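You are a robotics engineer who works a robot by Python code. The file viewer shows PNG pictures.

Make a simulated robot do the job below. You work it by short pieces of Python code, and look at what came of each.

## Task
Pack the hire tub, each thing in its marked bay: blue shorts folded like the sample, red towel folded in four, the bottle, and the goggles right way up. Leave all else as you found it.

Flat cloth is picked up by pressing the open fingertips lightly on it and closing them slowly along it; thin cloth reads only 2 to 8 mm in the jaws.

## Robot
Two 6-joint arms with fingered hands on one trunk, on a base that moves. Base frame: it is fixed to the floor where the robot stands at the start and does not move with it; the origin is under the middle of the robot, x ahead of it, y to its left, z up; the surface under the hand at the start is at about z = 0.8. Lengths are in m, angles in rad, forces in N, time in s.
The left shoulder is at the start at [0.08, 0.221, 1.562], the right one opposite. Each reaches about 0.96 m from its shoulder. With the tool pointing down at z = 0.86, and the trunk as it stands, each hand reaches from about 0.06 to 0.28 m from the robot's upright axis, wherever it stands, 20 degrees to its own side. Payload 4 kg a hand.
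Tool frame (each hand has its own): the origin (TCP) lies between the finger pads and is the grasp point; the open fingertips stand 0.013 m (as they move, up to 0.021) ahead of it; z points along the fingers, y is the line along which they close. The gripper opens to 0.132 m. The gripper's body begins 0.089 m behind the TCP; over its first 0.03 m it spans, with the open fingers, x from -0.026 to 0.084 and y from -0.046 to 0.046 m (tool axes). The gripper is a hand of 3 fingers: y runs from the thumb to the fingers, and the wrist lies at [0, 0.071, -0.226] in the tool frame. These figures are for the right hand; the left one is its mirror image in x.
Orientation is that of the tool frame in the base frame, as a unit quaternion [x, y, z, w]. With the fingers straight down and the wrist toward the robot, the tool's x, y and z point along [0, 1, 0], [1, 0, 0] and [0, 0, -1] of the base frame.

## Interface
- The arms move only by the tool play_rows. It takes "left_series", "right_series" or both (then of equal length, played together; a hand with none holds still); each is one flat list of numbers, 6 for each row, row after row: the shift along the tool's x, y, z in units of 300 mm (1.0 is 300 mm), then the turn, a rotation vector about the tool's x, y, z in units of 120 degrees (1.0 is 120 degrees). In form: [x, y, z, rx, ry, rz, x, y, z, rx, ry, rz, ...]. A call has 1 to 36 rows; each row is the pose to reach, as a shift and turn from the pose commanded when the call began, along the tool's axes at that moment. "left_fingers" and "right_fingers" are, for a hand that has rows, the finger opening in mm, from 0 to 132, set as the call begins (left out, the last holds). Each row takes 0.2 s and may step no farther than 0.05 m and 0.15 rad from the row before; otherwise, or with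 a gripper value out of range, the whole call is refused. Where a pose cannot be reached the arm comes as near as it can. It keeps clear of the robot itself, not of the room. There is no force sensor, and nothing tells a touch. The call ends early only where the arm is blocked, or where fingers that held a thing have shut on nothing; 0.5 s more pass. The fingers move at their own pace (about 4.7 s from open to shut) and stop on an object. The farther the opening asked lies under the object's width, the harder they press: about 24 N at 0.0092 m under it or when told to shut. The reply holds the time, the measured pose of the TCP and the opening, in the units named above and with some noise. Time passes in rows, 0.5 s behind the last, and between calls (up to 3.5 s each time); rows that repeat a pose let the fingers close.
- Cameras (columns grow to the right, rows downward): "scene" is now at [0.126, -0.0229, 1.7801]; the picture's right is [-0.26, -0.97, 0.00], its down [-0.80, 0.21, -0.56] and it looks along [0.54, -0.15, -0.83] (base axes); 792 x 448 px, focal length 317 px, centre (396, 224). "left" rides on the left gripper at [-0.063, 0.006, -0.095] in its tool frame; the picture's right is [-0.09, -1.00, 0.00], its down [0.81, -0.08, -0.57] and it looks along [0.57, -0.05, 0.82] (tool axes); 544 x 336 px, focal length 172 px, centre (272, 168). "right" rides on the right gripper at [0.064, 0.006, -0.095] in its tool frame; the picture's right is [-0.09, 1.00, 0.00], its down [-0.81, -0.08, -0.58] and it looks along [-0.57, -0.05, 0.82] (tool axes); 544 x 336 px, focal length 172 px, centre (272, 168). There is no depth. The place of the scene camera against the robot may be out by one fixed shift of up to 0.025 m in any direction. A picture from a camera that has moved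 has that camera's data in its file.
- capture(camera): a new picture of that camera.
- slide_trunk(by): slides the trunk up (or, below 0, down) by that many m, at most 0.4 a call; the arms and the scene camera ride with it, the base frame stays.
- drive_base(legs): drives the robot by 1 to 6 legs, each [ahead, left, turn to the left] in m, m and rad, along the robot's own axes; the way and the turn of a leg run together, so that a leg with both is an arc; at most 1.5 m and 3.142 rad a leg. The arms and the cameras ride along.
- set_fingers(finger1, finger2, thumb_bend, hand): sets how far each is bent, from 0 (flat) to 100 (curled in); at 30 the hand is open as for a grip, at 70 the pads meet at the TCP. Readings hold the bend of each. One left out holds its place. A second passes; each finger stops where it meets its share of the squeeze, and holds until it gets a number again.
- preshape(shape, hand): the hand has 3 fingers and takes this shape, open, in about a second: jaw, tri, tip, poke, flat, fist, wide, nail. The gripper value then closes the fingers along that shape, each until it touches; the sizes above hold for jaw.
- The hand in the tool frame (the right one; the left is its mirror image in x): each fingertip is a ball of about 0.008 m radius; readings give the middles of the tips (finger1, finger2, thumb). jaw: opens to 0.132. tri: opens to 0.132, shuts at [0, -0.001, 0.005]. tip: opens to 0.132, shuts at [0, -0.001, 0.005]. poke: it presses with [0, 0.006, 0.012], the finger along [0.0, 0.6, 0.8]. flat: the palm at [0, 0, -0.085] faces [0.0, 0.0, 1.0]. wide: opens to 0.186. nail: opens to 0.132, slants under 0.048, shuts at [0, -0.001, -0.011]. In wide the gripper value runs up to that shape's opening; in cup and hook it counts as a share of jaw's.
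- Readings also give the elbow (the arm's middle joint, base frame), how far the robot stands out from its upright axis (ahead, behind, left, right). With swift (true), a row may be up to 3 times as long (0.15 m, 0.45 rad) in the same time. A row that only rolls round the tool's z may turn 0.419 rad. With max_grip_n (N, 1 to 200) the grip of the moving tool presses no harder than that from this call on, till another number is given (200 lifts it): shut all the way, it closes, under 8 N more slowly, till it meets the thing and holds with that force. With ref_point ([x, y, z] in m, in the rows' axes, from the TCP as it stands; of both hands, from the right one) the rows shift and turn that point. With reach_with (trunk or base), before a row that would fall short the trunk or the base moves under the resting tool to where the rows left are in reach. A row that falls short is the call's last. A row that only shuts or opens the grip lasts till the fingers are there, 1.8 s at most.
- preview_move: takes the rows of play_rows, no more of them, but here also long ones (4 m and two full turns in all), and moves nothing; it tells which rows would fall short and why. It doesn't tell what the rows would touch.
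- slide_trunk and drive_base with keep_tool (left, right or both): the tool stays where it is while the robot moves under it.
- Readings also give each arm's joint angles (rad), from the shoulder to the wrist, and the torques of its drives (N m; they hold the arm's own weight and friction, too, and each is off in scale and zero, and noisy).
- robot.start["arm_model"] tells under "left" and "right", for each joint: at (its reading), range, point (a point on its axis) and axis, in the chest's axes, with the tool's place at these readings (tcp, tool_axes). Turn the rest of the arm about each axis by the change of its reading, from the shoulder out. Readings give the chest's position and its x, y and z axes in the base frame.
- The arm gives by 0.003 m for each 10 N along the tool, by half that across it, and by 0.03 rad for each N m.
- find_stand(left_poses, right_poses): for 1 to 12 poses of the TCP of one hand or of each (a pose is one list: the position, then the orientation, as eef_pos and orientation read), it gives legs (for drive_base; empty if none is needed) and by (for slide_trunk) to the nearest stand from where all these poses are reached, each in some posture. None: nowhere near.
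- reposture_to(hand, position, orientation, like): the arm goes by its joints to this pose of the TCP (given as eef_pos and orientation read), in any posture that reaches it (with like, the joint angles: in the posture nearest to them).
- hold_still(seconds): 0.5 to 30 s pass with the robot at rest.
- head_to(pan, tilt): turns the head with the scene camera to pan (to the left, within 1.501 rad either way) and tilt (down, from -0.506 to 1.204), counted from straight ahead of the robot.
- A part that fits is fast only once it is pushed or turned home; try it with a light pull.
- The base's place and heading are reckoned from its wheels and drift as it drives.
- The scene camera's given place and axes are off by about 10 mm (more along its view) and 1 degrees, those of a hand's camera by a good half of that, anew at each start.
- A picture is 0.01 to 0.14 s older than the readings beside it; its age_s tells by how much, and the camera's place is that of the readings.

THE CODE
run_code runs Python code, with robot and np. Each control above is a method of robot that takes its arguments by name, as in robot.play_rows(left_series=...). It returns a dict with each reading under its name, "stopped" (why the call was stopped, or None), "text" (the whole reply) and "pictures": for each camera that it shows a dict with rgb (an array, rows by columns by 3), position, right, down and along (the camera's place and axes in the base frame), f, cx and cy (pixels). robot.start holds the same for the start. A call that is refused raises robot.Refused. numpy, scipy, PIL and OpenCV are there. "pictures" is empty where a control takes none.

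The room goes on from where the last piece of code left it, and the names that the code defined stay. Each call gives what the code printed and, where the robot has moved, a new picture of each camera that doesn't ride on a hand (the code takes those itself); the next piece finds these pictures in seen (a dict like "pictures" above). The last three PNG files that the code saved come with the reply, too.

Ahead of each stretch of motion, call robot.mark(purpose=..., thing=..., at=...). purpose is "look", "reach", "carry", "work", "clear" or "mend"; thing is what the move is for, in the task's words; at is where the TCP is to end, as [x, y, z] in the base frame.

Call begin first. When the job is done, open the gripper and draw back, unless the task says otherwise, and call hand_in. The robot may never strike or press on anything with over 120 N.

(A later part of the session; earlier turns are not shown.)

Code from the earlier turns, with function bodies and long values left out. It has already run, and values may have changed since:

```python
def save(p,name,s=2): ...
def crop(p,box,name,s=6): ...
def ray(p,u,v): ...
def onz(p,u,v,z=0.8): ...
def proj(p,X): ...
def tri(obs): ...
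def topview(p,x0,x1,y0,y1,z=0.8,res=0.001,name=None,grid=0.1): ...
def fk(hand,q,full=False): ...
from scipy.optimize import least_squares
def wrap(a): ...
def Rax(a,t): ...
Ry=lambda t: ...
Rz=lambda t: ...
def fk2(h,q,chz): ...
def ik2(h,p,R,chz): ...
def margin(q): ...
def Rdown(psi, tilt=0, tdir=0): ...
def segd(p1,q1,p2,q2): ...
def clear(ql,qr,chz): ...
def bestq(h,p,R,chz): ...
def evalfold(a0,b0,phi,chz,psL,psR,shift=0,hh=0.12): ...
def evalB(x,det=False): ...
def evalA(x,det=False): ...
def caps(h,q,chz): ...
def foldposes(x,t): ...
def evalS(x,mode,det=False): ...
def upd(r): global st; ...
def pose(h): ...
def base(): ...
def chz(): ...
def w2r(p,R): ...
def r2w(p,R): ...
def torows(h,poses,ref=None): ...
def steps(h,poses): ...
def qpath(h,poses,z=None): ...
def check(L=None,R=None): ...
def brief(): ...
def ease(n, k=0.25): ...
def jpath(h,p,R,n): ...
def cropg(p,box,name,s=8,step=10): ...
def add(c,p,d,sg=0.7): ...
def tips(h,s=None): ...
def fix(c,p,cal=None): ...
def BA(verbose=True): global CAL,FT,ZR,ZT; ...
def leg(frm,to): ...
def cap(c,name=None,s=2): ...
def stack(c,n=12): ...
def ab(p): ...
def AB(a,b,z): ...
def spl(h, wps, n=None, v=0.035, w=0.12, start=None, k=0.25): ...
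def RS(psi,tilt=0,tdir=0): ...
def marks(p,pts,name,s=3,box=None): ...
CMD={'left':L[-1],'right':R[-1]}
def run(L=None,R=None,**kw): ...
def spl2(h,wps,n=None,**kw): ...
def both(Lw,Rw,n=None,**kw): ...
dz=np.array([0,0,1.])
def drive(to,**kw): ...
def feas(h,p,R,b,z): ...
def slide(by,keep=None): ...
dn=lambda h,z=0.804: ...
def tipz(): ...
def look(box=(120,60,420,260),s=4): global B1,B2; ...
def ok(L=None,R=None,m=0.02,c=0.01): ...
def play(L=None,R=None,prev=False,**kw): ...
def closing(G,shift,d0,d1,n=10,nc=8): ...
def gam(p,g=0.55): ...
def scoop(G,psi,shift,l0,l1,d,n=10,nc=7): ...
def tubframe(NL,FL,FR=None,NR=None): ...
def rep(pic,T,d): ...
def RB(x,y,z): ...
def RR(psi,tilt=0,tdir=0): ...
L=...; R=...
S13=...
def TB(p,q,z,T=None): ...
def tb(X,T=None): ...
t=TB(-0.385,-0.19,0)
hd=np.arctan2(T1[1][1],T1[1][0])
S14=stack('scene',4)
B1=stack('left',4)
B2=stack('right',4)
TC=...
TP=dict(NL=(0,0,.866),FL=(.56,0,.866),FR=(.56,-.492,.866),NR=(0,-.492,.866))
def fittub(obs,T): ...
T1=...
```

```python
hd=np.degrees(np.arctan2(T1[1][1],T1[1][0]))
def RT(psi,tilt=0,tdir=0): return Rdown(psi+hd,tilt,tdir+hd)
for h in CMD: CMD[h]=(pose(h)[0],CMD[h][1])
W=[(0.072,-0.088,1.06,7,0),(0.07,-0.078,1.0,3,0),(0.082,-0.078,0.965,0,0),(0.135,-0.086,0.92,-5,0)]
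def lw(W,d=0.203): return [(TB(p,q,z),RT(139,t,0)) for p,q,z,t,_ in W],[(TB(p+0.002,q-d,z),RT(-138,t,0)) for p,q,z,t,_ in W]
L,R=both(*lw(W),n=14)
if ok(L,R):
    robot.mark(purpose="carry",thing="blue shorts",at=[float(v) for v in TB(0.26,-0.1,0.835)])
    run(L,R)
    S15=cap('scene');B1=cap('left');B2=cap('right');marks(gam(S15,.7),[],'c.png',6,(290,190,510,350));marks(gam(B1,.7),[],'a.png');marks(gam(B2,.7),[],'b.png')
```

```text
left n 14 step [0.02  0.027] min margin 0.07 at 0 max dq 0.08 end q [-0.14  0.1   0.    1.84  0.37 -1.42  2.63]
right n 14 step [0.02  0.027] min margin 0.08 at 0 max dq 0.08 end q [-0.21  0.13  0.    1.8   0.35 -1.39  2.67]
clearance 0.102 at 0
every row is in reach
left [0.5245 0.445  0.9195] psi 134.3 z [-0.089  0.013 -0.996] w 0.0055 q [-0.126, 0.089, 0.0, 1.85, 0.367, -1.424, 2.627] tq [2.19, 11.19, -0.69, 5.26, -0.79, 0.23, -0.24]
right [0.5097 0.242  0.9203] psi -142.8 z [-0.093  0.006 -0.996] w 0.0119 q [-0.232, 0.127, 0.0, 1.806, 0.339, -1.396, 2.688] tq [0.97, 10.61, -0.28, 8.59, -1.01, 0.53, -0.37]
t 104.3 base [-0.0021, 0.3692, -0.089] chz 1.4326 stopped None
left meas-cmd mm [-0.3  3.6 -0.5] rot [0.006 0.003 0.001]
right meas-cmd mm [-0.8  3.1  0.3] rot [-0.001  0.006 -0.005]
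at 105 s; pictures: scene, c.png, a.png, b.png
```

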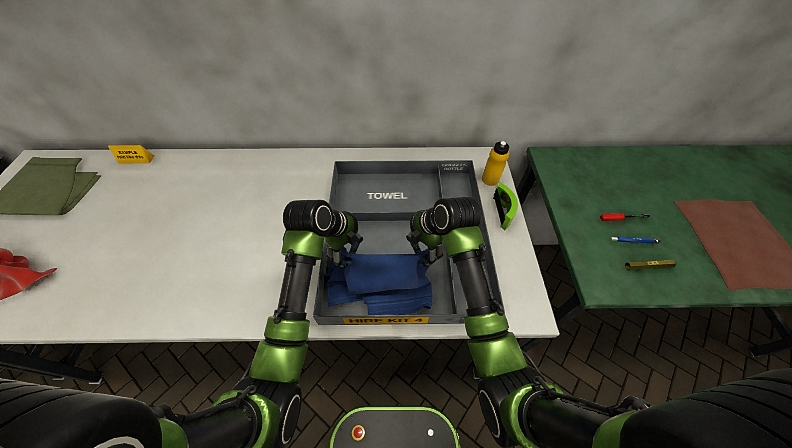

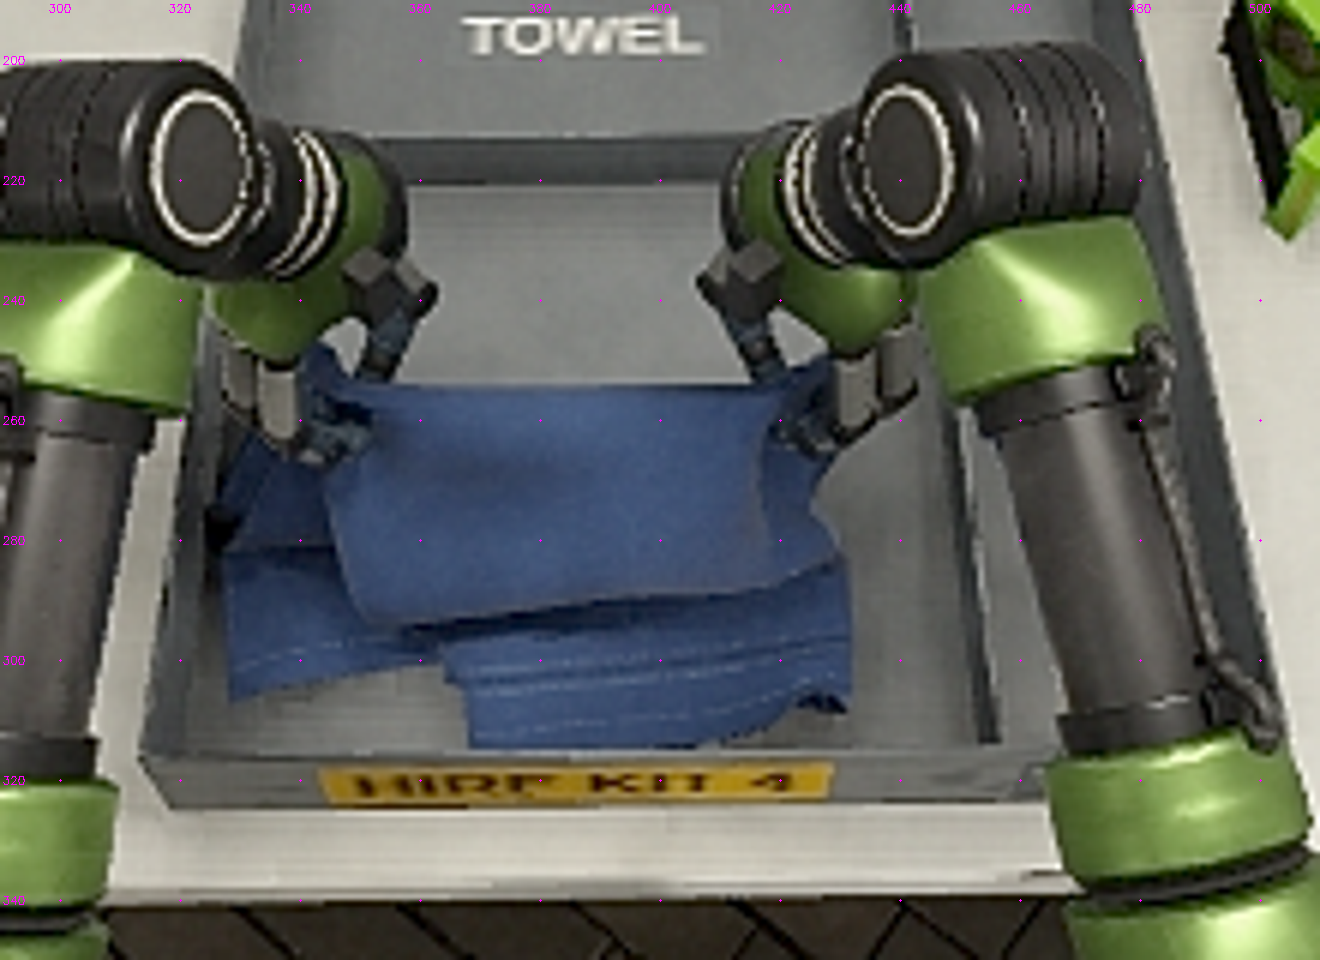

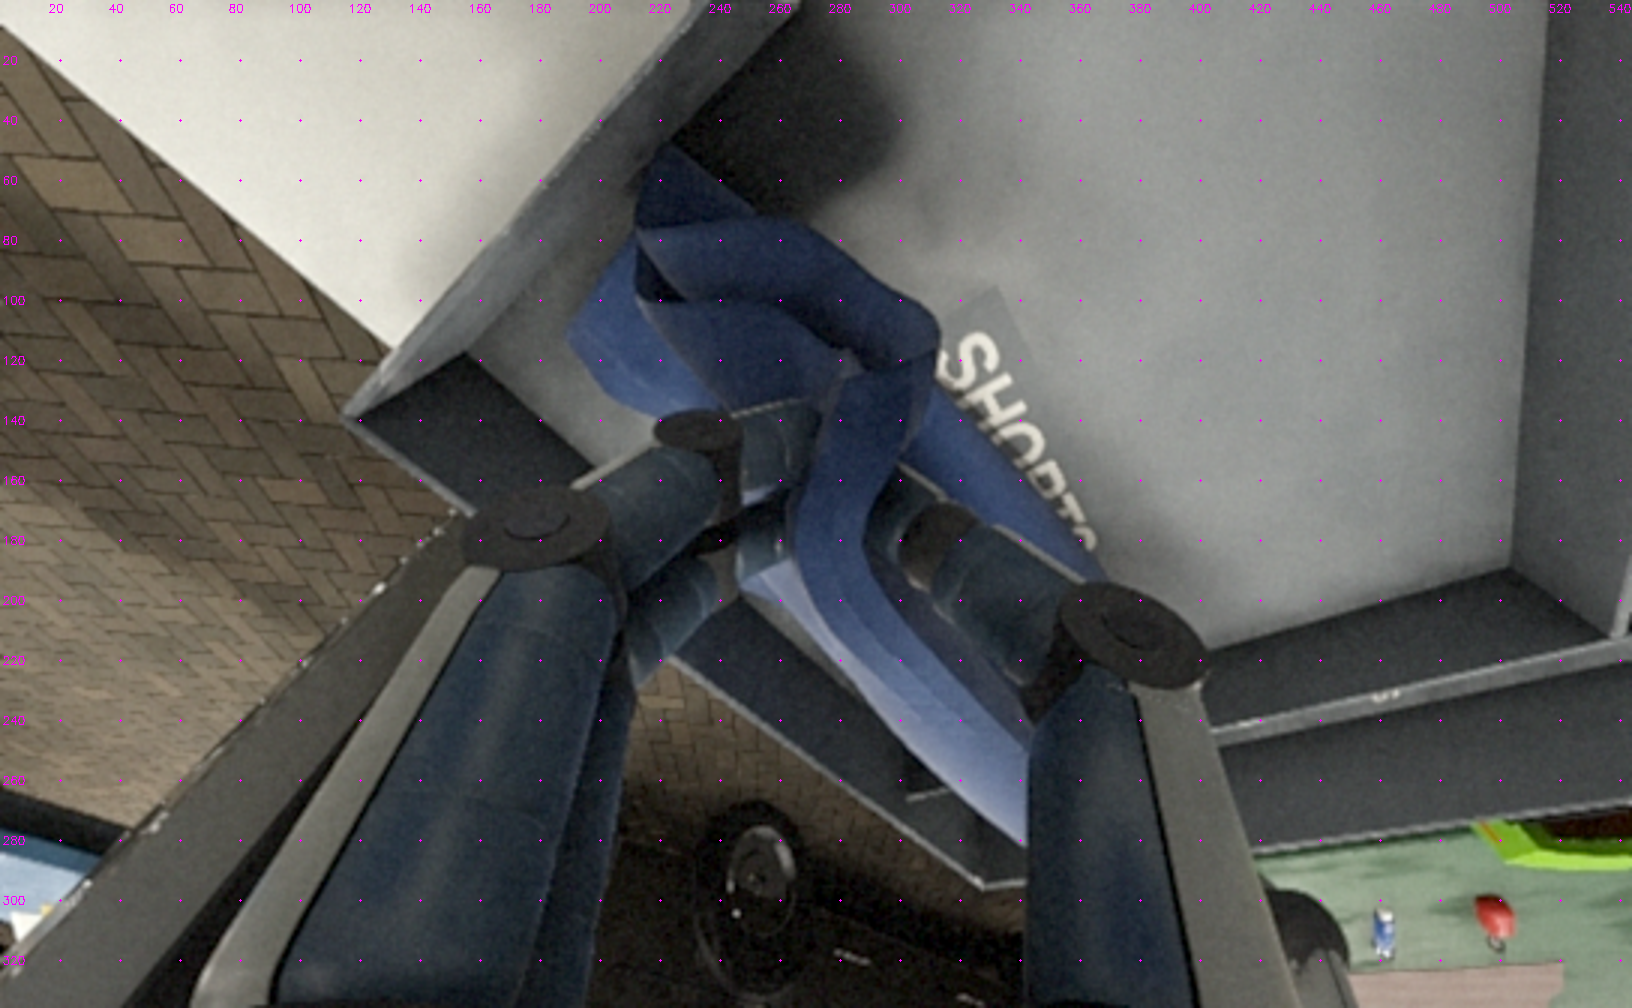

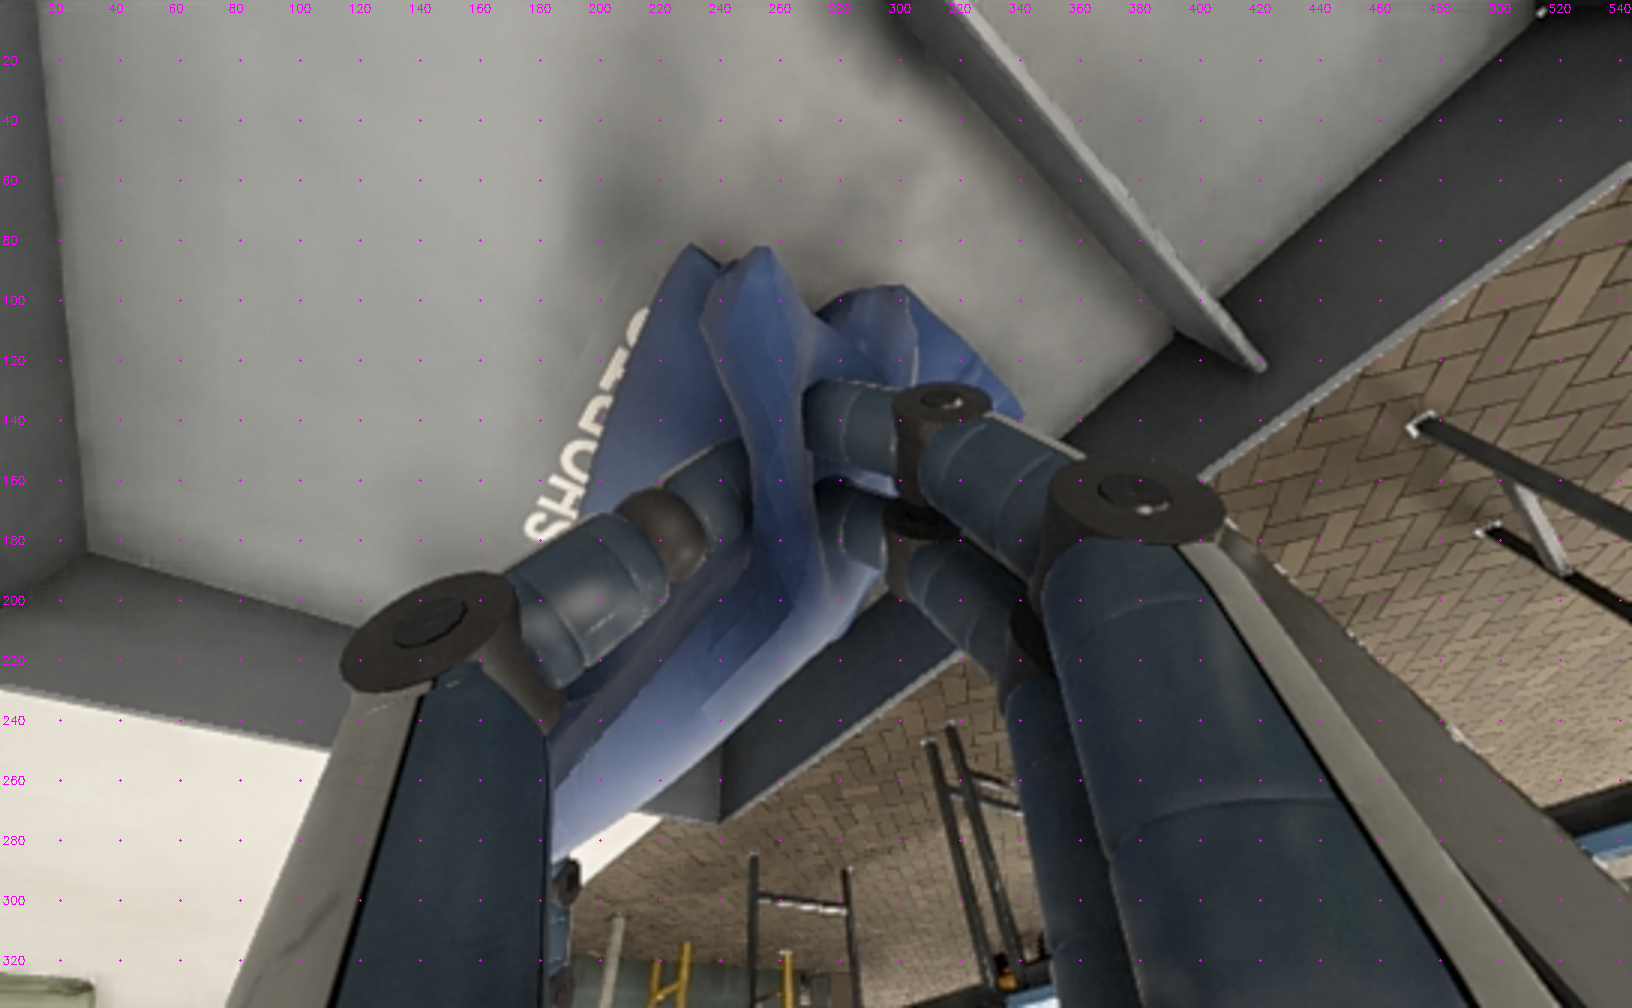

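```python
print([tb(onz(B1,u,v,0.808)) for u,v in [(223,48),(310,130),(365,185)]],[tb(onz(B2,u,v,0.808)) for u,v in [(230,81),(195,165)]])
for z0 in [chz(),chz()+0.05]:
  for p,z in [(-0.075,1.08),(-0.075,1.03),(0.255,0.838)]:
    for t in [0,-8,-14]:
        for ps in [139,128]:
            q,m=bestq('left',*w2r(TB(p,-0.095,z),RT(ps,t,0)),z0);print(round(z0,2),p,z,t,ps,round(m,2),None if q is None else q.round(2))
```

```text
[array([ 0.1239, -0.005 ,  0.808 ]), array([ 0.1529, -0.1289,  0.808 ]), array([ 0.1791, -0.256 ,  0.808 ])] [array([ 0.1778, -0.2821,  0.808 ]), array([ 0.1664, -0.1582,  0.808 ])]
1.43 -0.075 1.08 0 139 -0.16 [-0.36 -0.24  0.    2.72  0.22 -1.8   2.93]
1.43 -0.075 1.08 0 128 -0.14 [-0.3  -0.22  0.    2.71  0.39 -1.86  2.77]
1.43 -0.075 1.08 -8 139 -0.09 [-0.31 -0.14  0.    2.66  0.31 -1.97  2.98]
1.43 -0.075 1.08 -8 128 -0.07 [-0.26 -0.12  0.    2.64  0.47 -2.    2.85]
1.43 -0.075 1.08 -14 139 -0.06 [-0.28 -0.07  0.    2.6   0.38 -2.06  3.03]
1.43 -0.075 1.08 -14 128 -0.08 [-0.23 -0.06  0.    2.57  0.54 -2.09  2.91]
1.43 -0.075 1.03 0 139 -0.06 [-0.36 -0.38  0.    2.63  0.22 -1.58  2.88]
1.43 -0.075 1.03 0 128 -0.05 [-0.3  -0.36  0.    2.62  0.37 -1.65  2.69]
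1.43 -0.075 1.03 -8 139 -0.01 [-0.31 -0.27  0.    2.57  0.29 -1.76  2.91]
1.43 -0.075 1.03 -8 128 0.01 [-0.26 -0.25  0.    2.55  0.44 -1.81  2.75]
1.43 -0.075 1.03 -14 139 0.05 [-0.28 -0.2   0.    2.52  0.35 -1.87  2.95]
1.43 -0.075 1.03 -14 128 0.07 [-0.23 -0.18  0.    2.5   0.49 -1.91  2.8 ]
1.43 0.255 0.838 0 139 0.56 [-0.13  0.35  0.    1.24  0.43 -1.02  2.44]
1.43 0.255 0.838 0 128 0.78 [-0.11  0.38  0.    1.2   0.54 -1.11  2.22]
1.43 0.255 0.838 -8 139 0.52 [-0.12  0.45  0.    1.1   0.43 -1.12  2.48]
1.43 0.255 0.838 -8 128 0.7 [-0.1   0.48  0.    1.05  0.53 -1.19  2.27]
1.43 0.255 0.838 -14 139 0.5 [-0.11  0.54  0.    0.97  0.43 -1.17  2.5 ]
1.43 0.255 0.838 -14 128 0.55 [-0.09  0.58  0.    0.9   0.54 -1.24  2.29]
1.48 -0.075 1.08 0 139 -0.06 [-0.36 -0.38  0.    2.63  0.22 -1.58  2.88]
1.48 -0.075 1.08 0 128 -0.05 [-0.3  -0.36  0.    2.62  0.37 -1.65  2.69]
1.48 -0.075 1.08 -8 139 -0.01 [-0.31 -0.27  0.    2.57  0.29 -1.76  2.91]
1.48 -0.075 1.08 -8 128 0.01 [-0.26 -0.25  0.    2.55  0.44 -1.81  2.75]
1.48 -0.075 1.08 -14 139 0.05 [-0.28 -0.2   0.    2.52  0.35 -1.87  2.95]
1.48 -0.075 1.08 -14 128 0.07 [-0.23 -0.18  0.    2.5   0.49 -1.91  2.8 ]
1.48 -0.075 1.03 0 139 0.05 [-0.36 -0.46  0.    2.52  0.22 -1.39  2.83]
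1.48 -0.075 1.03 0 128 0.06 [-0.3  -0.44  0.    2.51  0.37 -1.47  2.62]
1.48 -0.075 1.03 -8 139 0.1 [-0.31 -0.36  0.    2.47  0.29 -1.58  2.86]
1.48 -0.075 1.03 -8 128 0.11 [-0.26 -0.34  0.    2.45  0.43 -1.64  2.67]
1.48 -0.075 1.03 -14 139 0.12 [-0.28 -0.29  0.    2.42  0.33 -1.7   2.89]
1.48 -0.075 1.03 -14 128 0.17 [-0.23 -0.27  0.    2.4   0.47 -1.75  2.72]
1.48 0.255 0.838 0 139 0.64 [-0.13  0.38  0.    1.05  0.48 -0.88  2.36]
1.48 0.255 0.838 0 128 0.65 [-0.11  0.41  0.    1.    0.59 -0.97  2.12]
1.48 0.255 0.838 -8 139 0.54 [-0.12  0.49  0.    0.89  0.47 -0.96  2.4 ]
1.48 0.255 0.838 -8 128 0.47 [-0.1   0.53  0.    0.82  0.58 -1.04  2.16]
1.48 0.255 0.838 -14 139 0.36 [-0.11  0.6   0.    0.71  0.48 -1.    2.41]
1.48 0.255 0.838 -14 128 0.26 [-0.09  0.65  0.    0.61  0.59 -1.05  2.16]
at 105 s; pictures: none, as the robot has not moved
```

```python
robot.mark(purpose="mend",thing="blue shorts",at=[float(v) for v in TB(-0.085,-0.095,1.02)])
slide(0.062)
for h in CMD: CMD[h]=(pose(h)[0],CMD[h][1])
W=[(0.085,-0.092,1.055,-5,0),(0.01,-0.095,1.09,-9,0),(-0.07,-0.095,1.085,-14,0),(-0.088,-0.095,1.06,-14,0),(-0.08,-0.095,1.015,-13,0)]
def lw(W,d=0.203,ps=(136,-136)): return [(TB(p,q,z),RT(ps[0],t,0)) for p,q,z,t,_ in W],[(TB(p+0.002,q-d,z),RT(ps[1],t,0)) for p,q,z,t,_ in W]
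L,R=both(*lw(W),n=17)
if ok(L,R):
    run(L,R)
    S15=cap('scene');B1=cap('left');B2=cap('right');marks(gam(S15,.7),[],'c.png',5,(260,220,540,420));marks(gam(B1,.7),[],'a.png');marks(gam(B2,.7),[],'b.png')
```

```text
left [0.5246 0.445  0.9811] psi 134.3 z [-0.089  0.013 -0.996] w 0.0055 q [-0.126, 0.091, 0.0, 1.848, 0.367, -1.422, 2.627] tq [2.86, 11.31, -0.88, 6.18, -0.73, 0.04, -0.25]
right [0.5098 0.2419 0.9812] psi -142.8 z [-0.092  0.003 -0.996] w 0.0119 q [-0.232, 0.127, 0.0, 1.803, 0.337, -1.395, 2.688] tq [0.22, 11.48, -0.3, 9.16, -1.0, 0.36, -0.24]
t 105.9 base [-0.0021, 0.3692, -0.089] chz 1.4943 stopped None
left n 17 step [0.024 0.025] min margin 0.07 at 12 max dq 0.09 end q [-0.28 -0.34  0.    2.38  0.36 -1.6   2.8 ]
right n 17 step [0.024 0.024] min margin 0.09 at 12 max dq 0.08 end q [-0.32 -0.32  0.    2.36  0.35 -1.6   2.83]
clearance 0.103 at 10
every row is in reach
left [0.3098 0.4504 1.016 ] psi 130.6 z [-0.228  0.024 -0.973] w 0.0056 q [-0.271, -0.346, 0.0, 2.381, 0.354, -1.607, 2.801] tq [1.51, 2.47, -1.01, 5.35, -0.37, -0.02, -0.21]
right [0.2957 0.2482 1.0166] psi -140.4 z [-0.229  0.013 -0.973] w 0.0118 q [-0.344, -0.311, 0.0, 2.358, 0.33, -1.6, 2.855] tq [-0.58, 1.14, 0.37, 9.1, -0.62, 0.35, -0.23]
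t 110.0 base [-0.0021, 0.3692, -0.089] chz 1.4942 stopped None
left meas-cmd mm [0.  0.7 1. ] rot [ 0.006  0.004 -0.001]
right meas-cmd mm [0.2 1.  1.6] rot [-0.007  0.005 -0.009]
at 110 s; pictures: scene, c.png, a.png, b.png
```

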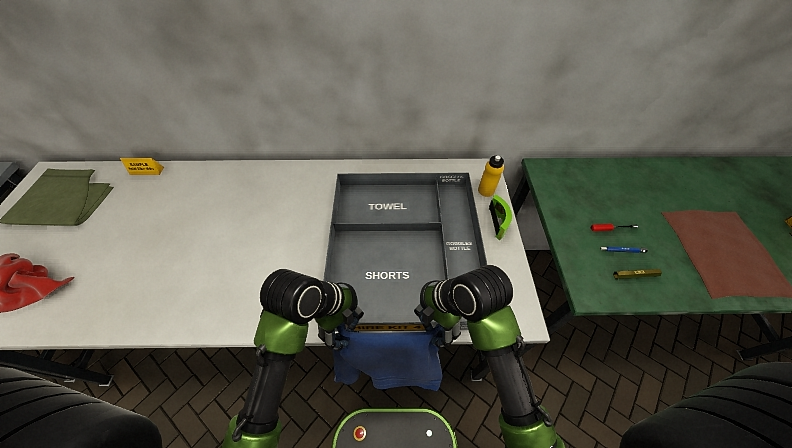

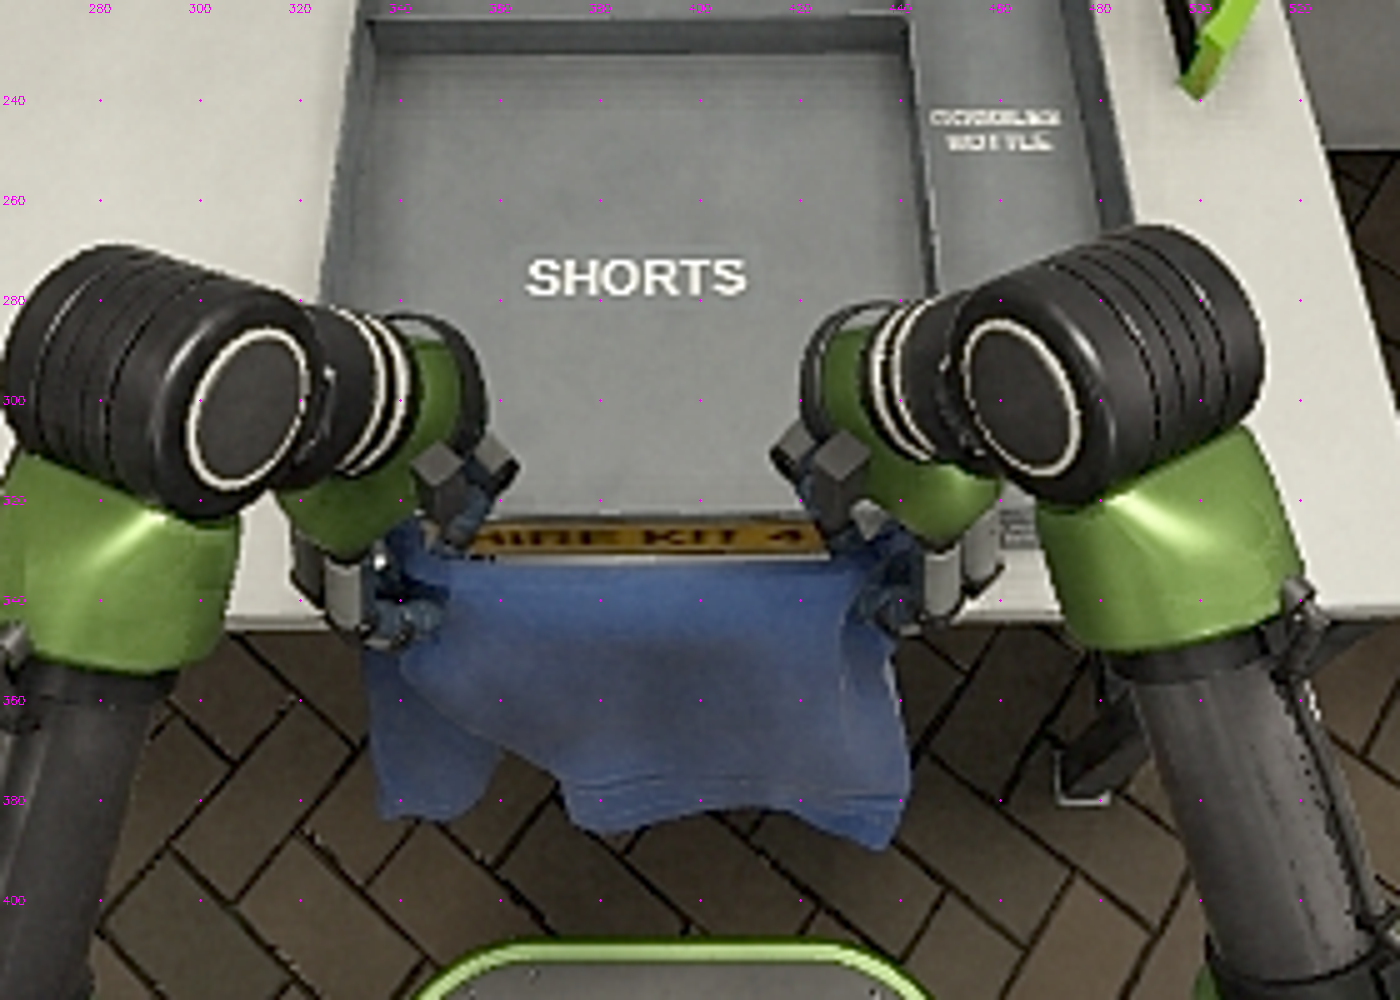

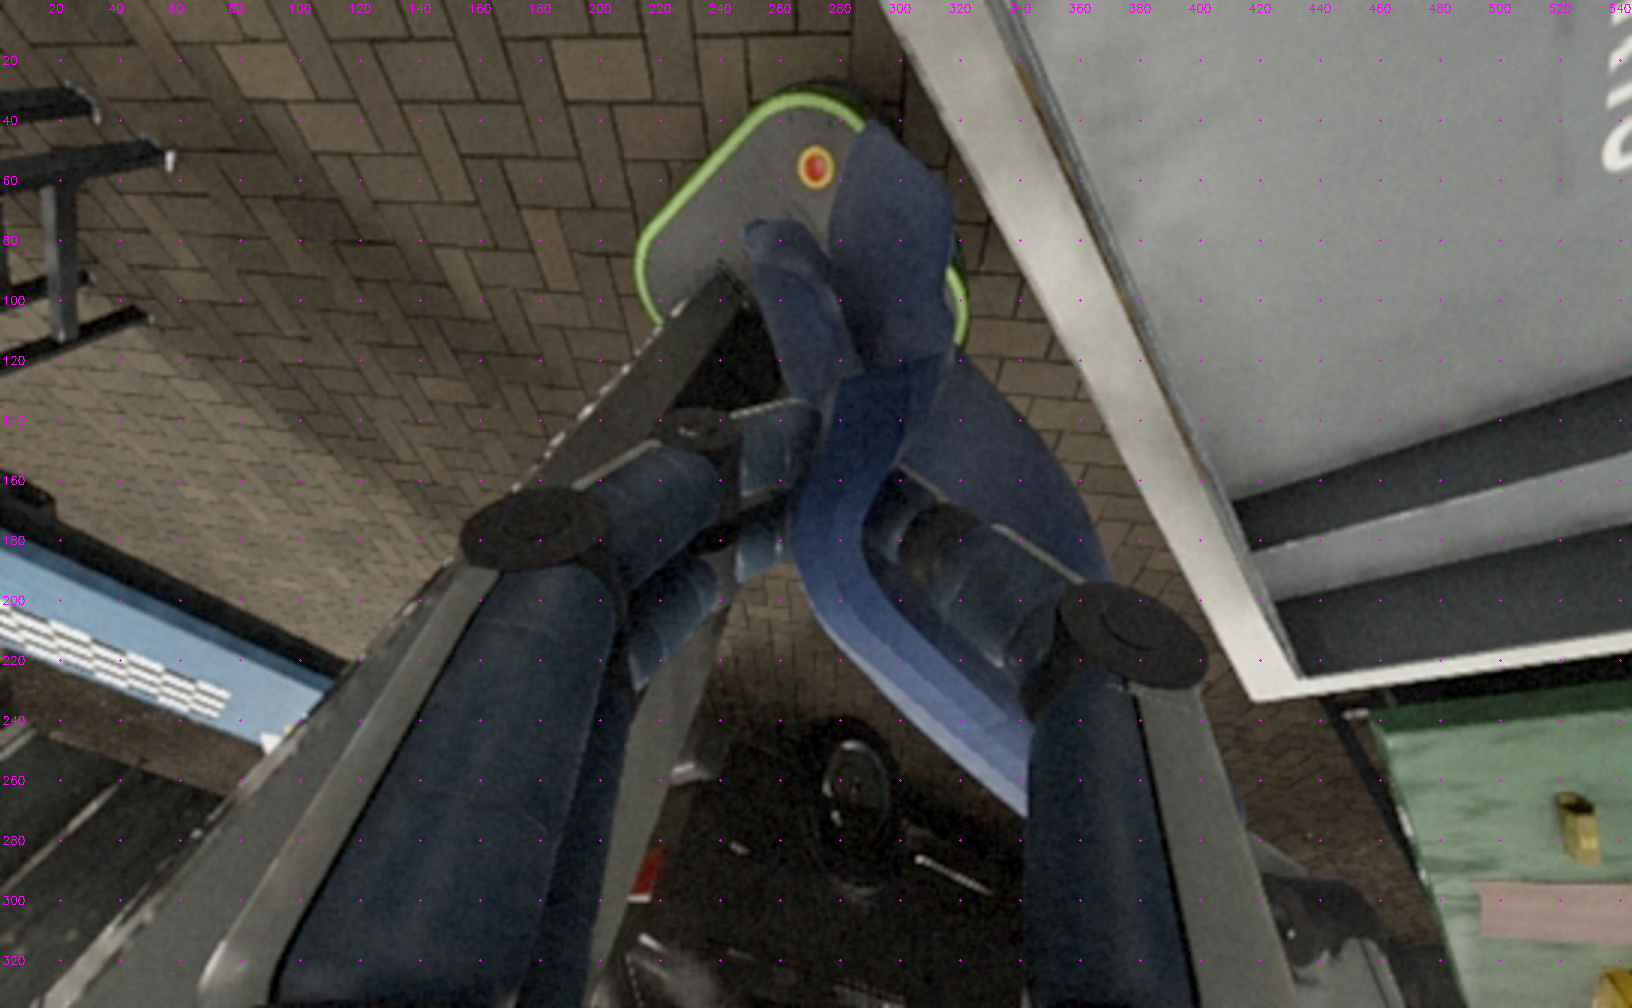

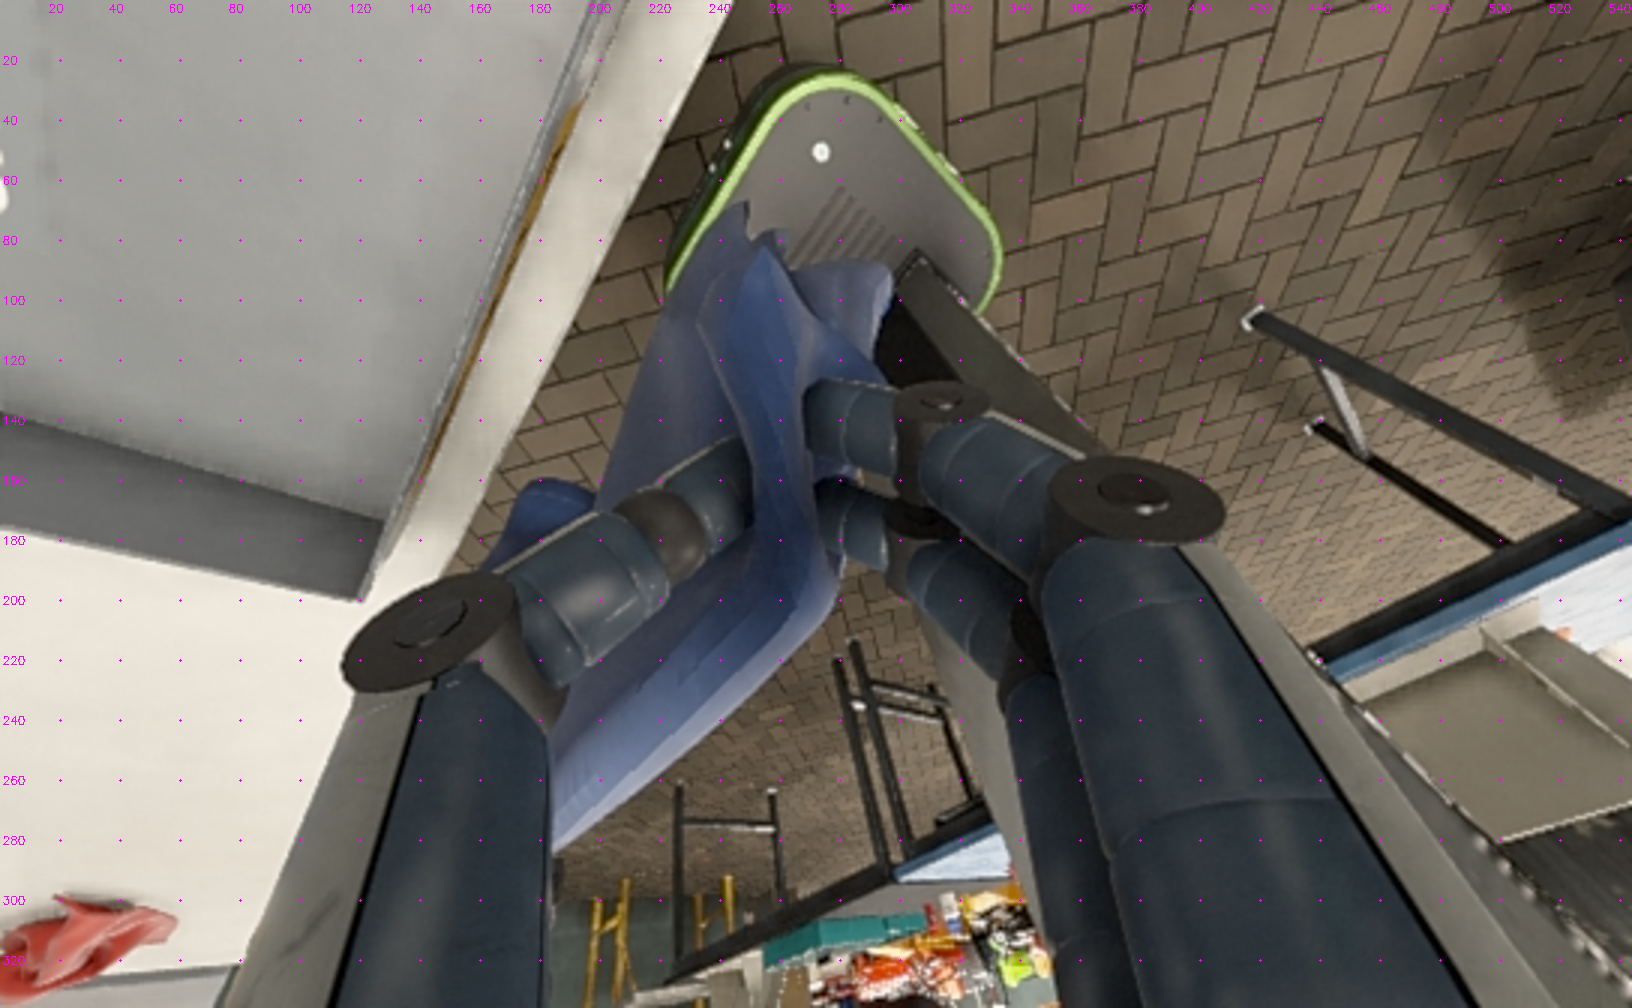

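```python
W=[(-0.05,-0.082,1.0,-12,0),(0.01,-0.092,0.975,-11,0),(0.09,-0.099,0.935,-10,0),(0.17,-0.101,0.893,-10,0),(0.228,-0.101,0.86,-11,0),(0.255,-0.101,0.84,-12,0)]
L,R=both(*lw(W,ps=(138,-137)),n=22,k=0.15)
if ok(L,R):
    robot.mark(purpose="carry",thing="blue shorts",at=[float(v) for v in L[-1][0]])
    run(L,R)
    S15=cap('scene');B1=cap('left');B2=cap('right');marks(gam(S15,.7),[],'c.png',6,(290,180,510,350));marks(gam(B1,.7),[],'a.png');marks(gam(B2,.7),[],'b.png')
```

```text
left n 22 step [0.019 0.017] min margin 0.21 at 0 max dq 0.14 end q [-0.12  0.59  0.    0.7   0.49 -0.95  2.37]
right n 22 step [0.019 0.012] min margin 0.16 at 1 max dq 0.15 end q [-0.13  0.62  0.    0.64  0.52 -0.94  2.32]
clearance 0.103 at 8
every row is in reach
left [0.6438 0.4172 0.8401] psi 132.9 z [-0.207  0.024 -0.978] w 0.0055 q [-0.12, 0.564, 0.0, 0.752, 0.476, -0.967, 2.384] tq [3.79, 18.24, -0.94, 4.86, -0.93, 0.33, -0.42]
right [0.6283 0.2132 0.8395] psi -141.3 z [-0.213  0.013 -0.977] w 0.0118 q [-0.14, 0.607, 0.0, 0.674, 0.499, -0.949, 2.347] tq [1.58, 18.64, -0.22, 8.12, -1.19, 0.74, -0.58]
t 117.5 base [-0.0021, 0.3692, -0.089] chz 1.4942 stopped None
left meas-cmd mm [0.6 0.4 0.1] rot [ 0.008 -0.001  0.002]
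right meas-cmd mm [-0.6 -1.1 -0.5] rot [-0.005  0.006 -0.006]
at 118 s; pictures: scene, c.png, a.png, b.png
```

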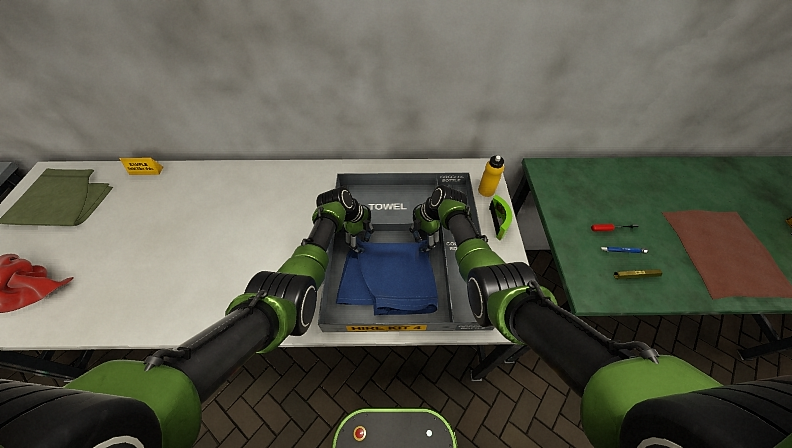

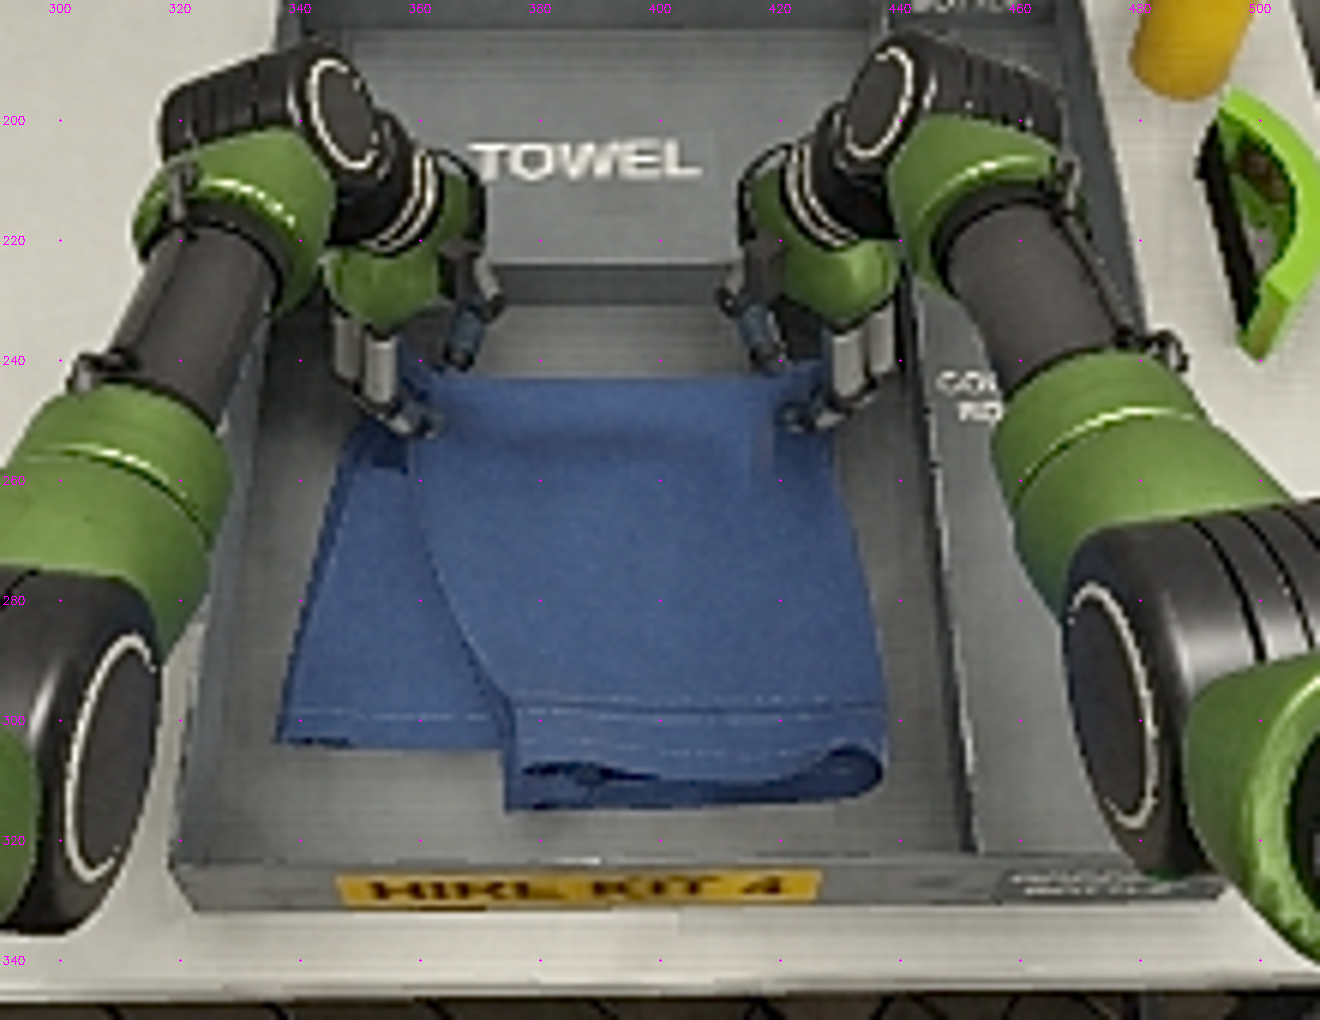

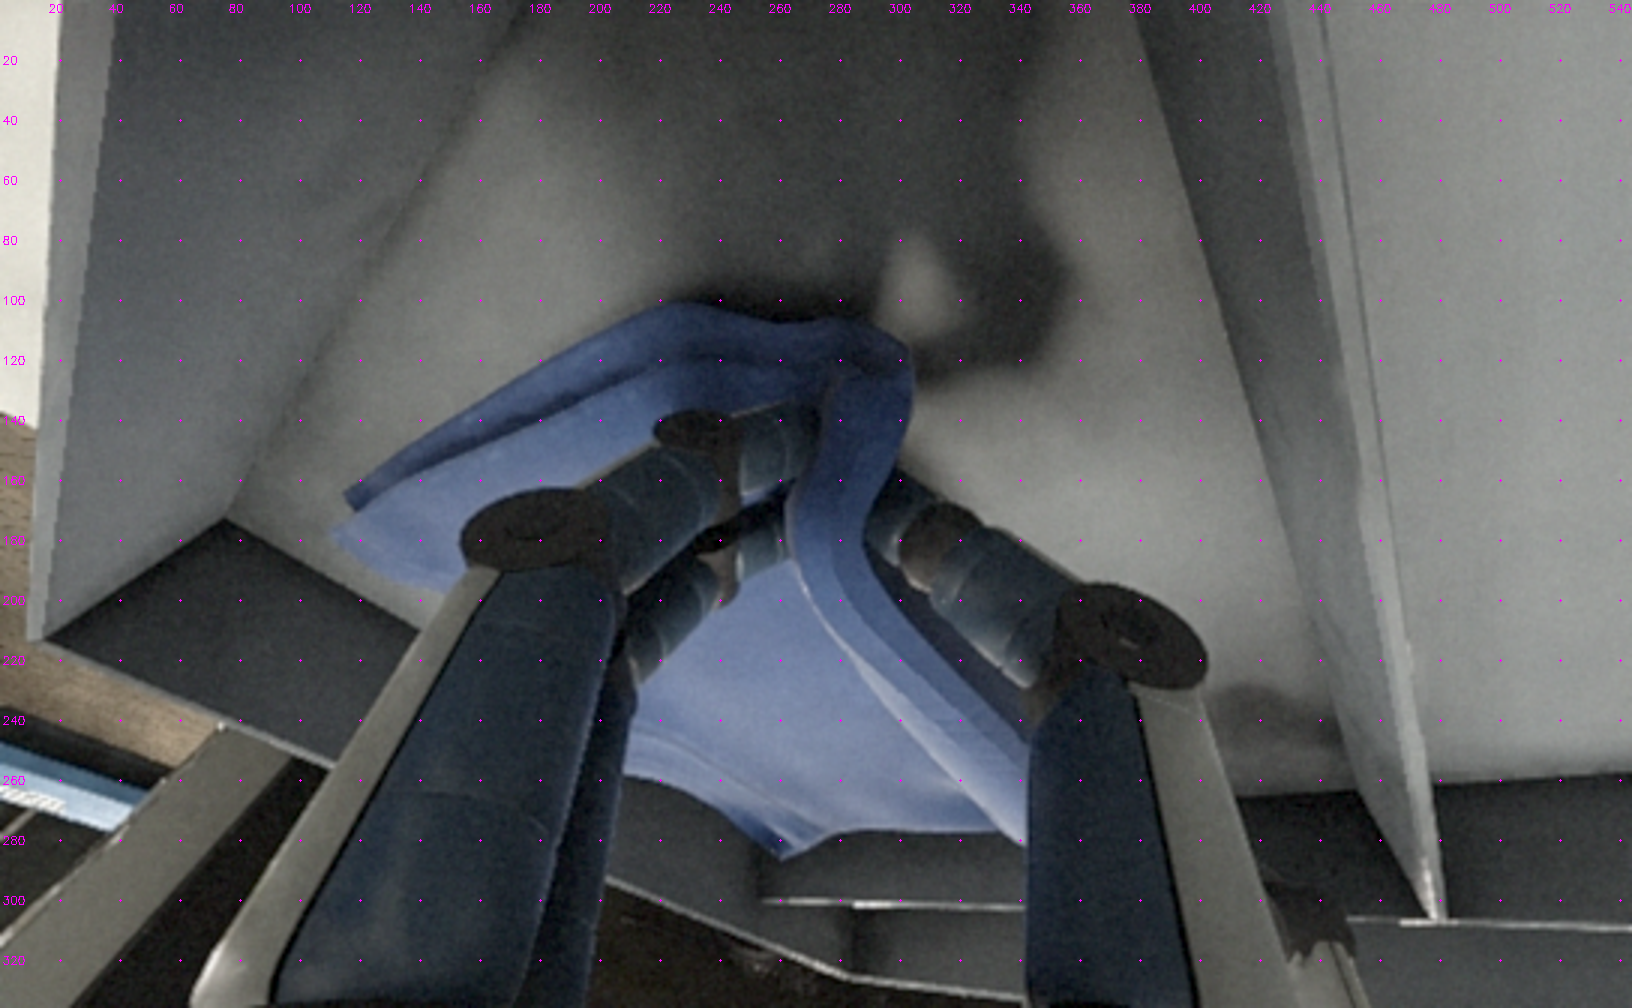

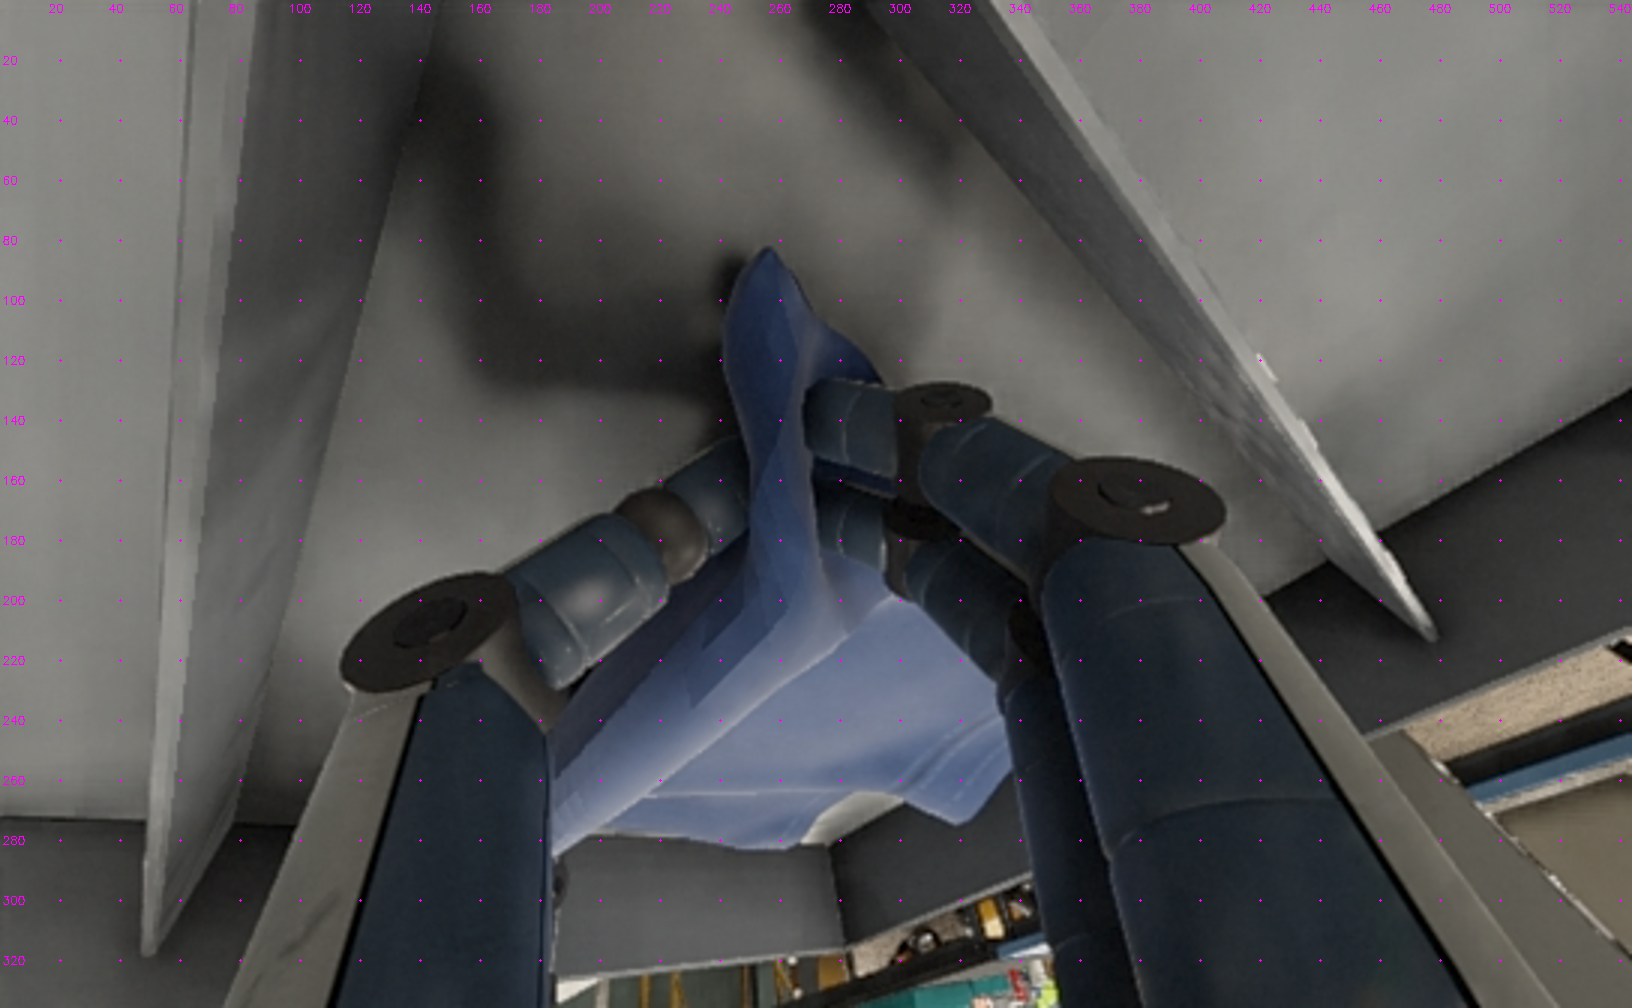

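```python
W1=[(0.258,-0.101,0.836,-12,0),(0.272,-0.101,0.838,-11,0)]
W2=[(0.288,-0.101,0.865,-8,0),(0.285,-0.08,0.93,-3,0)]
L1,R1=both(*lw(W1,ps=(138,-137)),n=6)
l2,r2=lw(W2,ps=(138,-137));l2.append((TB(0.15,0.06,1.02),RT(135,5,0)));r2[-1]=(r2[-1][0]+T1[2]*-0.04,r2[-1][1]);r2.append((TB(0.15,-0.44,1.06),RT(-135,5,0)))
L=[CMD['left']]*2+L1+spl('left',l2,13,start=L1[-1]);R=[CMD['right']]*2+R1+spl('right',r2,13,start=R1[-1])
if ok(L,R):
    robot.mark(purpose="clear",thing="blue shorts",at=[float(v) for v in L[-1][0]])
    run(L,R,lf=50,rf=50)
    S15=stack('scene',4);marks(gam(S15,.7),[],'c.png',6,(290,160,510,350));B1=cap('left','a.png')
```

```text
left n 21 step [0.034 0.036] min margin 0.20 at 7 max dq 0.21 end q [ 0.24  0.08  0.    1.94  0.6  -1.53  2.23]
right n 21 step [0.033 0.037] min margin 0.10 at 7 max dq 0.23 end q [ 0.17  0.13  0.    2.02  0.57 -1.6   2.34]
clearance 0.102 at 8
every row is in reach
left [0.5519 0.5857 1.0226] psi 130.2 z [ 0.087  0.    -0.996] w 0.0514 q [0.246, 0.082, 0.0, 1.958, 0.592, -1.541, 2.232] tq [0.5, 10.34, -0.89, 5.69, 0.33, 0.37, 0.04]
right [0.5109 0.0864 1.0611] psi -139.8 z [ 0.08  -0.008 -0.997] w 0.0502 q [0.159, 0.126, 0.0, 2.026, 0.562, -1.607, 2.349] tq [-1.6, 10.42, -1.03, 8.07, -0.01, 0.78, -0.05]
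t 125.6 base [-0.0021, 0.3692, -0.089] chz 1.4942 stopped None
left meas-cmd mm [ 0.4 -0.   2.6] rot [ 0.007 -0.    -0.002]
right meas-cmd mm [-0.4 -0.9  1.1] rot [-0.001  0.007 -0.004]
at 126 s; pictures: scene, c.png, a.png
```

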